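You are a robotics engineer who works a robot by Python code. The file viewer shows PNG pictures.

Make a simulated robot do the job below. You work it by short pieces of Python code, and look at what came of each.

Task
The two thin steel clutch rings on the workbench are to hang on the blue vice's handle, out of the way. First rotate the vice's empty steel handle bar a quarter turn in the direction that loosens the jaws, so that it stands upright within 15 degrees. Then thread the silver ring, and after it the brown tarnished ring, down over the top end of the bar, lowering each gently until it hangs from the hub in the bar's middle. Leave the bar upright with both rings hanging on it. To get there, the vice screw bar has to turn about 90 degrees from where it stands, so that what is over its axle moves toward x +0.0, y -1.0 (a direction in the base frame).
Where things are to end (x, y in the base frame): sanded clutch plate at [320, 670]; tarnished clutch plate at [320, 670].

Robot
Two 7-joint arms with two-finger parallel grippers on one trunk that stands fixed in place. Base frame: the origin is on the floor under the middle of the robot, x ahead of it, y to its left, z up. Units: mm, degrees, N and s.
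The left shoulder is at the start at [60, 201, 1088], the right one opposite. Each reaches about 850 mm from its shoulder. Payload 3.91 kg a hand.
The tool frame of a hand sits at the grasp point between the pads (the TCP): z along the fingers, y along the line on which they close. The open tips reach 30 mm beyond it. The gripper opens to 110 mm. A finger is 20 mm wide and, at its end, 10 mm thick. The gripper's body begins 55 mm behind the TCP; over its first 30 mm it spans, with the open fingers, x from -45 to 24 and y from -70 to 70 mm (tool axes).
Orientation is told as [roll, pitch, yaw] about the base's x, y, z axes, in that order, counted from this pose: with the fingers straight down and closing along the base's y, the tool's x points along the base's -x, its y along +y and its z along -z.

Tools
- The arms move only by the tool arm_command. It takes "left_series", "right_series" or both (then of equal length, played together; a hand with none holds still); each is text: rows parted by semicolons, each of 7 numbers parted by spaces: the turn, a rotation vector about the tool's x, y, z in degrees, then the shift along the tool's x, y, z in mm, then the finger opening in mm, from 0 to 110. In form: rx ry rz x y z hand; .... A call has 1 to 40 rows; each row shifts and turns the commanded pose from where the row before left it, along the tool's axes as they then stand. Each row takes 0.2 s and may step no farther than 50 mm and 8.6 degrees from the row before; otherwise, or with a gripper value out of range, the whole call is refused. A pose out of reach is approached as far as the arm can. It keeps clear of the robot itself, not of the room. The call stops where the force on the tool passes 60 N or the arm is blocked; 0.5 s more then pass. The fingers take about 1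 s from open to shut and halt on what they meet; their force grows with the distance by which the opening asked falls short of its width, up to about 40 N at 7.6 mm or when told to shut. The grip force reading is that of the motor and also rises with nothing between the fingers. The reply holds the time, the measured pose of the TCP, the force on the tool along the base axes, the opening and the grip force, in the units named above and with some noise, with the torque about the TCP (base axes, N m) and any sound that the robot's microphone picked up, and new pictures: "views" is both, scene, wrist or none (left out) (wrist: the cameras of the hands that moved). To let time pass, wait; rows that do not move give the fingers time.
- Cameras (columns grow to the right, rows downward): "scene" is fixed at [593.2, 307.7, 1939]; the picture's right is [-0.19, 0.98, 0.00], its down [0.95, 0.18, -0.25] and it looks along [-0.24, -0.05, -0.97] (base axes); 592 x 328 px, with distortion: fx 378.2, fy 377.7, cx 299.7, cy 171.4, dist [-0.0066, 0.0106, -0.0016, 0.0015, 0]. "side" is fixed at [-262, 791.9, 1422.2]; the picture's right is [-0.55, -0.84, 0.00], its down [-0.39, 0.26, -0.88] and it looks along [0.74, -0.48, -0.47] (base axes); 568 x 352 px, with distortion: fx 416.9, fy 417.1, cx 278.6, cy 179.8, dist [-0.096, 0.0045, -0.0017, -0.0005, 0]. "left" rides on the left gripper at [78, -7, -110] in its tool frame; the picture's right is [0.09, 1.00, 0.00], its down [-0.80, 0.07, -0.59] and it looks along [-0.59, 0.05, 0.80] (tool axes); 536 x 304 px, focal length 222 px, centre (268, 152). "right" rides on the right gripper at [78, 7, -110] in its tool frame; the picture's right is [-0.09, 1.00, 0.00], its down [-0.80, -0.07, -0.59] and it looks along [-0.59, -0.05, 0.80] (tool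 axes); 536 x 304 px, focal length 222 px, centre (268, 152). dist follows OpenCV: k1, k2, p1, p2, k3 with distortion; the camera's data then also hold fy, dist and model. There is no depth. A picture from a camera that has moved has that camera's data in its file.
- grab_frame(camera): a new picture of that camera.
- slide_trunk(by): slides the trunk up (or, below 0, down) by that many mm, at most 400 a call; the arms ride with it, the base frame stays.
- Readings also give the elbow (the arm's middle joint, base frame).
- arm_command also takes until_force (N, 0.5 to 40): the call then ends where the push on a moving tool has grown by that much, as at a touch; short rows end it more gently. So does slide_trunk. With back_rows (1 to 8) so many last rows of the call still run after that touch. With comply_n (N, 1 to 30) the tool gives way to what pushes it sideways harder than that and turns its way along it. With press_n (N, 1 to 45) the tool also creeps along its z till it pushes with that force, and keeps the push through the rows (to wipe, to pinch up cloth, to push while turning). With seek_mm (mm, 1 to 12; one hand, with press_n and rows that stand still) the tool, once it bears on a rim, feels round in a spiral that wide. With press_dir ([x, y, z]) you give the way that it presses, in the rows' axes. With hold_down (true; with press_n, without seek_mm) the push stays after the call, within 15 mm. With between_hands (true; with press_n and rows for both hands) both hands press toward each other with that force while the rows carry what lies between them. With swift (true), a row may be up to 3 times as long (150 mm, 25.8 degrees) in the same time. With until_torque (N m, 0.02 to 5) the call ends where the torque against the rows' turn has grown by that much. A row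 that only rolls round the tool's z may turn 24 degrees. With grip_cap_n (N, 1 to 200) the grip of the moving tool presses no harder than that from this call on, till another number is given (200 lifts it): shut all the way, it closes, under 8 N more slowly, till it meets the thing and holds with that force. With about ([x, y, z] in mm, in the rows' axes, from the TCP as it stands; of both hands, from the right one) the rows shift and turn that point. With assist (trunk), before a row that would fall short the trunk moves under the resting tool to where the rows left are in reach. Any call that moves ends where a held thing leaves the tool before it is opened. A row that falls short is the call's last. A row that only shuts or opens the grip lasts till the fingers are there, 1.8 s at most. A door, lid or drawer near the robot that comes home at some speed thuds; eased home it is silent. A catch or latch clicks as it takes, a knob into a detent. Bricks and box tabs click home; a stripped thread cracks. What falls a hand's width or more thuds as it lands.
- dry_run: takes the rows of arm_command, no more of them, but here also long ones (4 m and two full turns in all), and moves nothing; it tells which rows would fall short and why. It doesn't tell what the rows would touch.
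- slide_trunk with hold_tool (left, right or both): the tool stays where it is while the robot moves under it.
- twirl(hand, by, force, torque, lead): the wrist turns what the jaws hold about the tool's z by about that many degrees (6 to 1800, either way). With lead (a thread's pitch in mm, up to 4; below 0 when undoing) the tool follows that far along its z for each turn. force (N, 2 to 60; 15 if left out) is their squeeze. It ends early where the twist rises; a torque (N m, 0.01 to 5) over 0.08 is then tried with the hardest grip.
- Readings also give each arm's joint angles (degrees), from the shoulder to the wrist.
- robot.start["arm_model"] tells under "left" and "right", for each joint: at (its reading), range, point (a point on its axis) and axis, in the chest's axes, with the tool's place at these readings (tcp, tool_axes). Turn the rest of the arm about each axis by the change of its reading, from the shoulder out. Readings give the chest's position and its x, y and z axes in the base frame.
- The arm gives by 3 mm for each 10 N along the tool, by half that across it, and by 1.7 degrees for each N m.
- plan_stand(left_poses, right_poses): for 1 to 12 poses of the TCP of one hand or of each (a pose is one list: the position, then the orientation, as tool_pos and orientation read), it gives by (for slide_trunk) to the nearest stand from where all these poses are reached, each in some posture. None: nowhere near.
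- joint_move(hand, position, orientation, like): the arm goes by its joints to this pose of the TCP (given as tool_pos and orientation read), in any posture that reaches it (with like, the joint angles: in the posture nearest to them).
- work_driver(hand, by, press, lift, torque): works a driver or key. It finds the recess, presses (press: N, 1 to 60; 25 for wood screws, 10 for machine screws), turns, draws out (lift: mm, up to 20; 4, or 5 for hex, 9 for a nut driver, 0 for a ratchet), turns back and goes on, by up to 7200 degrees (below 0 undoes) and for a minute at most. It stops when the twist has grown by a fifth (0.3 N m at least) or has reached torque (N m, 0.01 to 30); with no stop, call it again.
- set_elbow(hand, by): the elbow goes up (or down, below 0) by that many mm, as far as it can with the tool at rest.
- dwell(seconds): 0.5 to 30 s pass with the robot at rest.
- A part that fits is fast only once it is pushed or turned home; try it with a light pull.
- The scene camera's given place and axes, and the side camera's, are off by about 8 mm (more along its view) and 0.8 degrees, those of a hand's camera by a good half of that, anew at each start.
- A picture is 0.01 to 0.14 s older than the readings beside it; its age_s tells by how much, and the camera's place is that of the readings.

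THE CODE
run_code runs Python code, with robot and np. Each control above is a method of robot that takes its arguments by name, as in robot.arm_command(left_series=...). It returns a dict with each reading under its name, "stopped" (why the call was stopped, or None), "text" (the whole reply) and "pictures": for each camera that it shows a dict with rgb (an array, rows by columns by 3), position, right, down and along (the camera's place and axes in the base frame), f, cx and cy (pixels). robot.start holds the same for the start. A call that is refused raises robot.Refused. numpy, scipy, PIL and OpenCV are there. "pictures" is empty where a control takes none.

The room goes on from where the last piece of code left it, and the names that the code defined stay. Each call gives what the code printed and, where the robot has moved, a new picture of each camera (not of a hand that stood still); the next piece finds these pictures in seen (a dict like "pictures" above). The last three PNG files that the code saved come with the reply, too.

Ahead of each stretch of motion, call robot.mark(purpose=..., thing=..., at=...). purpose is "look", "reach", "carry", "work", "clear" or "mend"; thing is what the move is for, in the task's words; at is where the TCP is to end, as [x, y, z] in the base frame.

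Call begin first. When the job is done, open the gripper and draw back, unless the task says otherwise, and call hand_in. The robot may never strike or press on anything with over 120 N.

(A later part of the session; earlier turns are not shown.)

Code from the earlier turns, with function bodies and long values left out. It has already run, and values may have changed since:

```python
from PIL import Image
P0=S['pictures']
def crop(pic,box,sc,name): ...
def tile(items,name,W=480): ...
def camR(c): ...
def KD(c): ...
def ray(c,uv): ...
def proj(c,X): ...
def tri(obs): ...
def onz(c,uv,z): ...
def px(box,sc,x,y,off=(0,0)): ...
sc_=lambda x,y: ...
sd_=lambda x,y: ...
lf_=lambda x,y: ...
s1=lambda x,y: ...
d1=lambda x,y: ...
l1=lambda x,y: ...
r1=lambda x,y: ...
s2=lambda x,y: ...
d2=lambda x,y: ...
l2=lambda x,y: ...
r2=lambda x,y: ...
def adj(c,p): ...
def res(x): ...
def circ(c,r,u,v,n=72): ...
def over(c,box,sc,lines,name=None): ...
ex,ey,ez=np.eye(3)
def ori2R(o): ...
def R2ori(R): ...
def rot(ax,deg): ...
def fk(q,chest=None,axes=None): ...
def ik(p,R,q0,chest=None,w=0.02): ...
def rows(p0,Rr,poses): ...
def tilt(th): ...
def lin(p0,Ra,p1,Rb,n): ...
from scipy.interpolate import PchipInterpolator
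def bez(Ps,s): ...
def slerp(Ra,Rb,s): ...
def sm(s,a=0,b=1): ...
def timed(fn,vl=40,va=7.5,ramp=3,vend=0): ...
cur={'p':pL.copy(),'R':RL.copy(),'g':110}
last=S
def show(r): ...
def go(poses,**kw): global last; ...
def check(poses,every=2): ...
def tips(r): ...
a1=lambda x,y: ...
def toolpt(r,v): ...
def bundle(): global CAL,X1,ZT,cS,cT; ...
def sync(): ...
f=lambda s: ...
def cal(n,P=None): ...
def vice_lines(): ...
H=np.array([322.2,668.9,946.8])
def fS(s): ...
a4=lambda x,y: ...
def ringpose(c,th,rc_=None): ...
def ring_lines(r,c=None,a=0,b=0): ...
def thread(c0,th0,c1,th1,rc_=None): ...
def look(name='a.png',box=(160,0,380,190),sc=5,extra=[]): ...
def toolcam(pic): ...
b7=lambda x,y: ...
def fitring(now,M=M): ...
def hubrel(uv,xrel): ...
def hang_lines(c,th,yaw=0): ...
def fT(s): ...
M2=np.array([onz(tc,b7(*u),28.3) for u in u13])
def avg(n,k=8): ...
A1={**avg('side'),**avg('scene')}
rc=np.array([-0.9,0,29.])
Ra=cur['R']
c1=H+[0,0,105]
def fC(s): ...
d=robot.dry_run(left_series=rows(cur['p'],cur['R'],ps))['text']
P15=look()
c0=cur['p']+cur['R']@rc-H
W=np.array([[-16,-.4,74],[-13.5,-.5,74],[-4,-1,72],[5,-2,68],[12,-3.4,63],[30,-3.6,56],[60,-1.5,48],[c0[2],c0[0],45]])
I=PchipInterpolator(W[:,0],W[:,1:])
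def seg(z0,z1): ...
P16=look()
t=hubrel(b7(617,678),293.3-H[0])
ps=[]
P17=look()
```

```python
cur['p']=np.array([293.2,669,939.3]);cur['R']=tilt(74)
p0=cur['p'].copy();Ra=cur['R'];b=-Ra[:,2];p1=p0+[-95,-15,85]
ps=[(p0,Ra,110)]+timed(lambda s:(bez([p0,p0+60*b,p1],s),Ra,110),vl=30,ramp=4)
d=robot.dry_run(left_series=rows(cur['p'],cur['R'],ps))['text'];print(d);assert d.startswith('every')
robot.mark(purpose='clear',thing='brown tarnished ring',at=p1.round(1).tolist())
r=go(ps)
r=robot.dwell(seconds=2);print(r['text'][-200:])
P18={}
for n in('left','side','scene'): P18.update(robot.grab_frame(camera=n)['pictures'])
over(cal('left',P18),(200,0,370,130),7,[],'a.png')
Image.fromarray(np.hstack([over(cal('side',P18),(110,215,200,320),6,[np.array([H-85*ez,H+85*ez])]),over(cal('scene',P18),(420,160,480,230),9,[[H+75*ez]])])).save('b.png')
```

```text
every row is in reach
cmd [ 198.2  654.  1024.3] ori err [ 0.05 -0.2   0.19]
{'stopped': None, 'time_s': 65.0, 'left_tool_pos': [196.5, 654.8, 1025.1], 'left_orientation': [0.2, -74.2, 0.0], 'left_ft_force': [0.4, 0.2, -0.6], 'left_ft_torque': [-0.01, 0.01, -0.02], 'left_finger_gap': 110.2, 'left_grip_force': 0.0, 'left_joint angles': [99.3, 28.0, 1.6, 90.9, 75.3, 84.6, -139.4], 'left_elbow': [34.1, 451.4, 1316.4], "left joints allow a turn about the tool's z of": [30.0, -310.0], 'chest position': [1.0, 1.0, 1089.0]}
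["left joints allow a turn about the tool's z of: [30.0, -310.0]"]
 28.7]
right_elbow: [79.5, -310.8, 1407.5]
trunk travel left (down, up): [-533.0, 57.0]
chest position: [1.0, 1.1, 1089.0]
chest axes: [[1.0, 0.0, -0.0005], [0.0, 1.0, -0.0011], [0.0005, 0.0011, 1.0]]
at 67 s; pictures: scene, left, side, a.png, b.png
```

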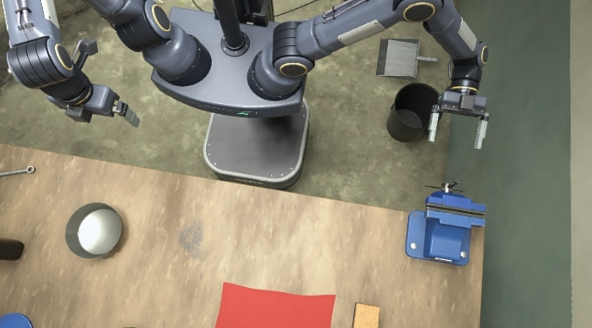

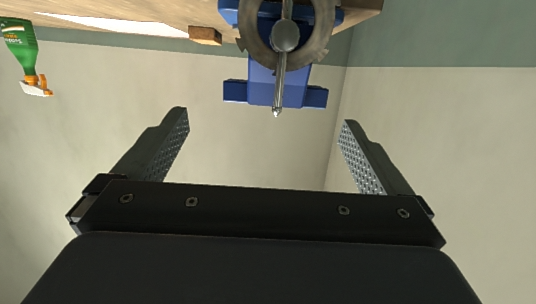

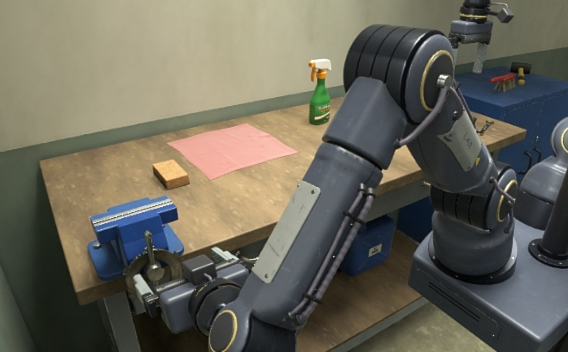

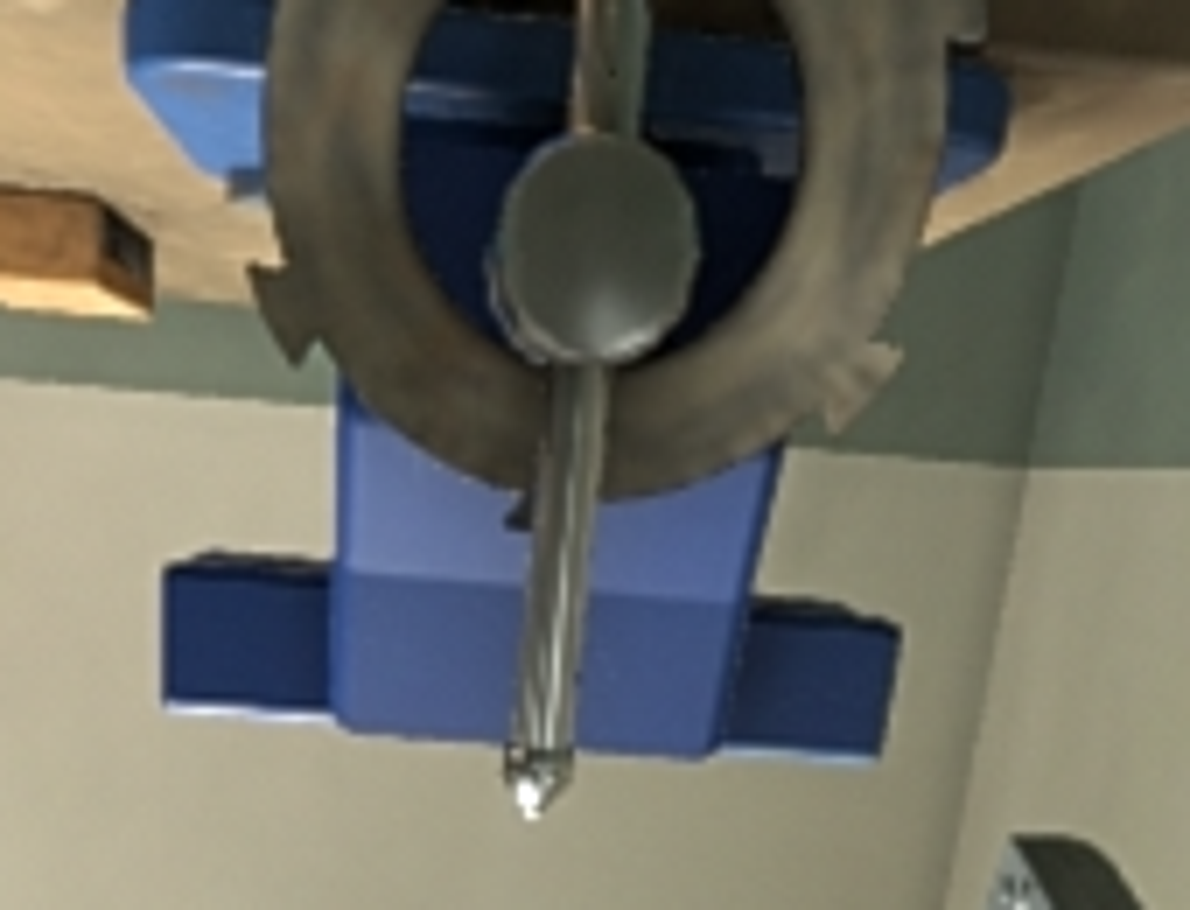

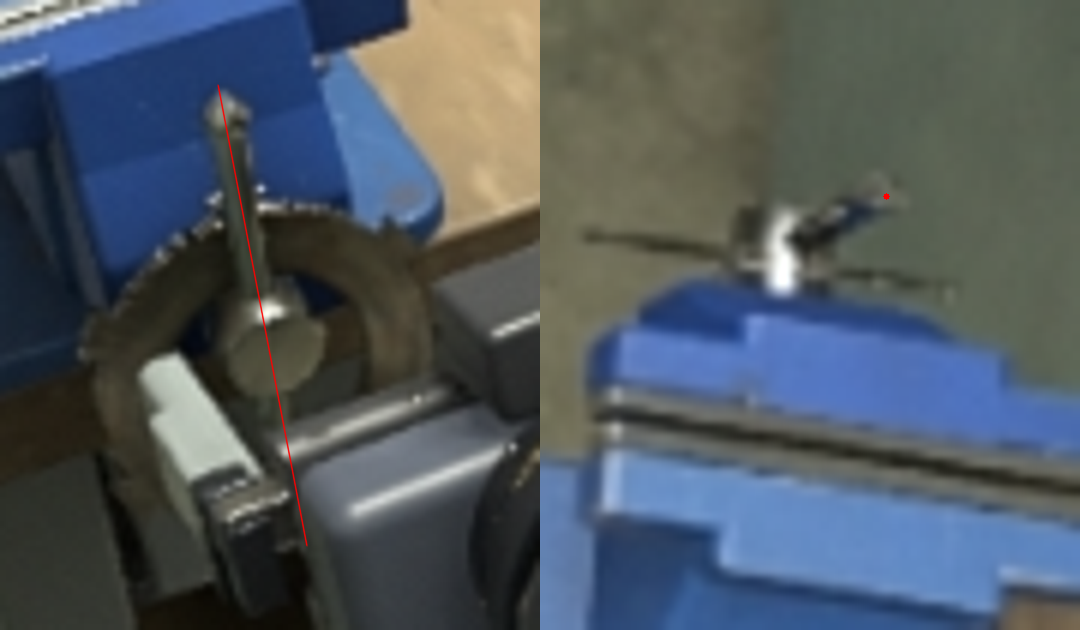

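```python
def onx(c,uv,x):
    o,d=ray(c,uv);return o+d*(x-o[0])/d[0]
c=cal('left',P18);a=onx(c,px((200,0),7,531,815),H[0]);b=onx(c,px((200,0),7,613,10),H[0]);print('bar tilt',np.degrees(np.arctan2((a-b)[1],(a-b)[2])))
g=lambda im:(255*(im/255.)**0.65).astype(np.uint8)
Image.fromarray(g(np.hstack([over(cal('side',A1),(118,238,190,290),9,[]),over(cal('side',P18),(118,238,190,290),9,[])]))).save('a.png')
Image.fromarray(g(over(c,(228,0,346,84),10,[]))).save('b.png')
Image.fromarray(np.hstack([P0['scene']['rgb'],P18['scene']['rgb']])).save('c.png')
print(r['text'])
```

```text
bar tilt -0.42030378508624083
time_s: 67.0
left_tool_pos: [196.7, 654.9, 1024.9]
left_orientation: [0.1, -74.2, 0.0]
left_ft_force: [-0.2, 0.5, -1.2]
left_mean force: [0.09, 0.14, -0.1]
left_ft_torque: [0.01, 0.0, -0.03]
left_finger_gap: 110.2
left_grip_force: 0.0
left_joint angles: [99.3, 28.0, 1.6, 90.9, 75.3, 84.6, -139.4]
left_elbow: [34.1, 451.4, 1316.4]
right_tool_pos: [354.3, -160.0, 1199.2]
right_orientation: [-0.1, 0.1, 0.0]
right_ft_force: [0.5, 0.2, -0.2]
right_mean force: [-0.03, 0.14, -0.13]
right_ft_torque: [0.0, 0.02, 0.0]
right_finger_gap: 109.9
right_grip_force: 0.0
right_joint angles: [-19.2, 3.4, 7.7, 96.7, -18.3, 89.4, 28.7]
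right_elbow: [79.5, -310.8, 1407.5]
trunk travel left (down, up): [-533.0, 57.0]
chest position: [1.0, 1.1, 1089.0]
chest axes: [[1.0, 0.0, -0.0005], [0.0, 1.0, -0.0011], [0.0005, 0.0011, 1.0]]
at 67 s; pictures: a.png, b.png, c.png
```

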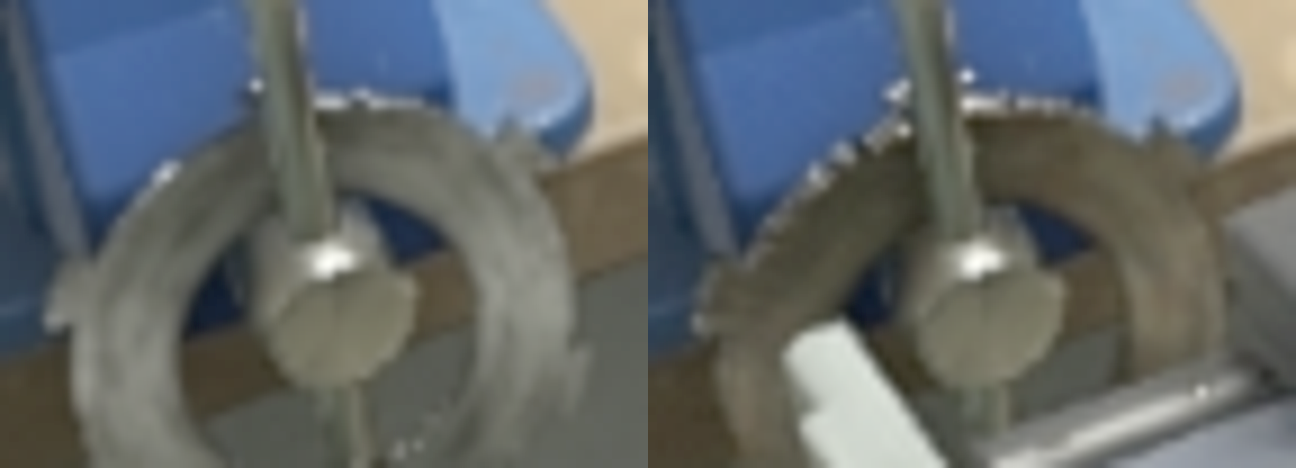

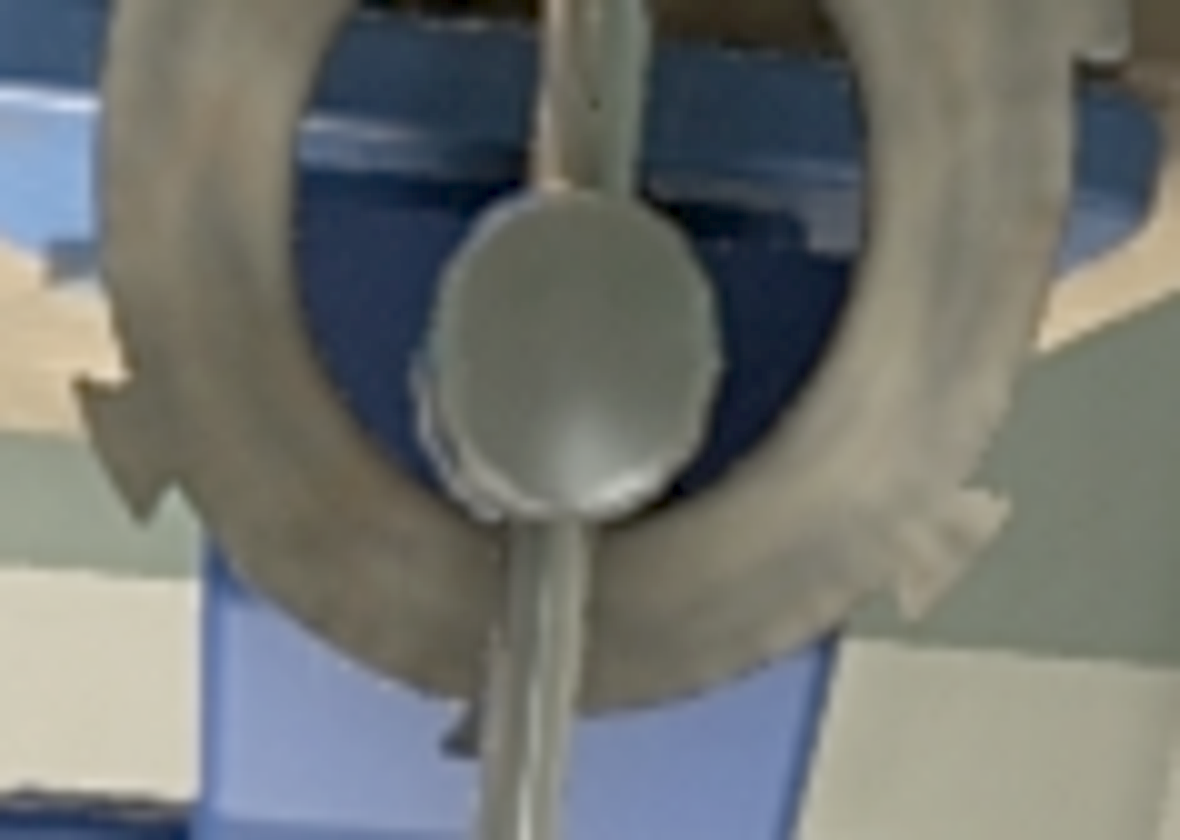

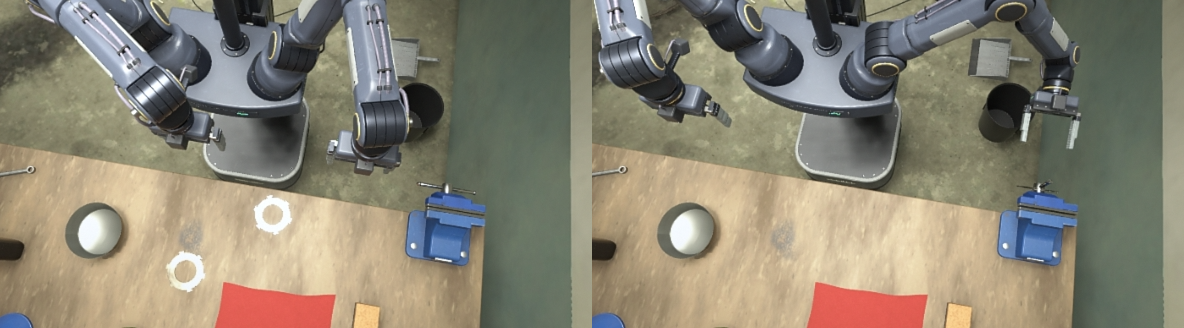

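Request:
hand_in()

```text
Handed in.
```

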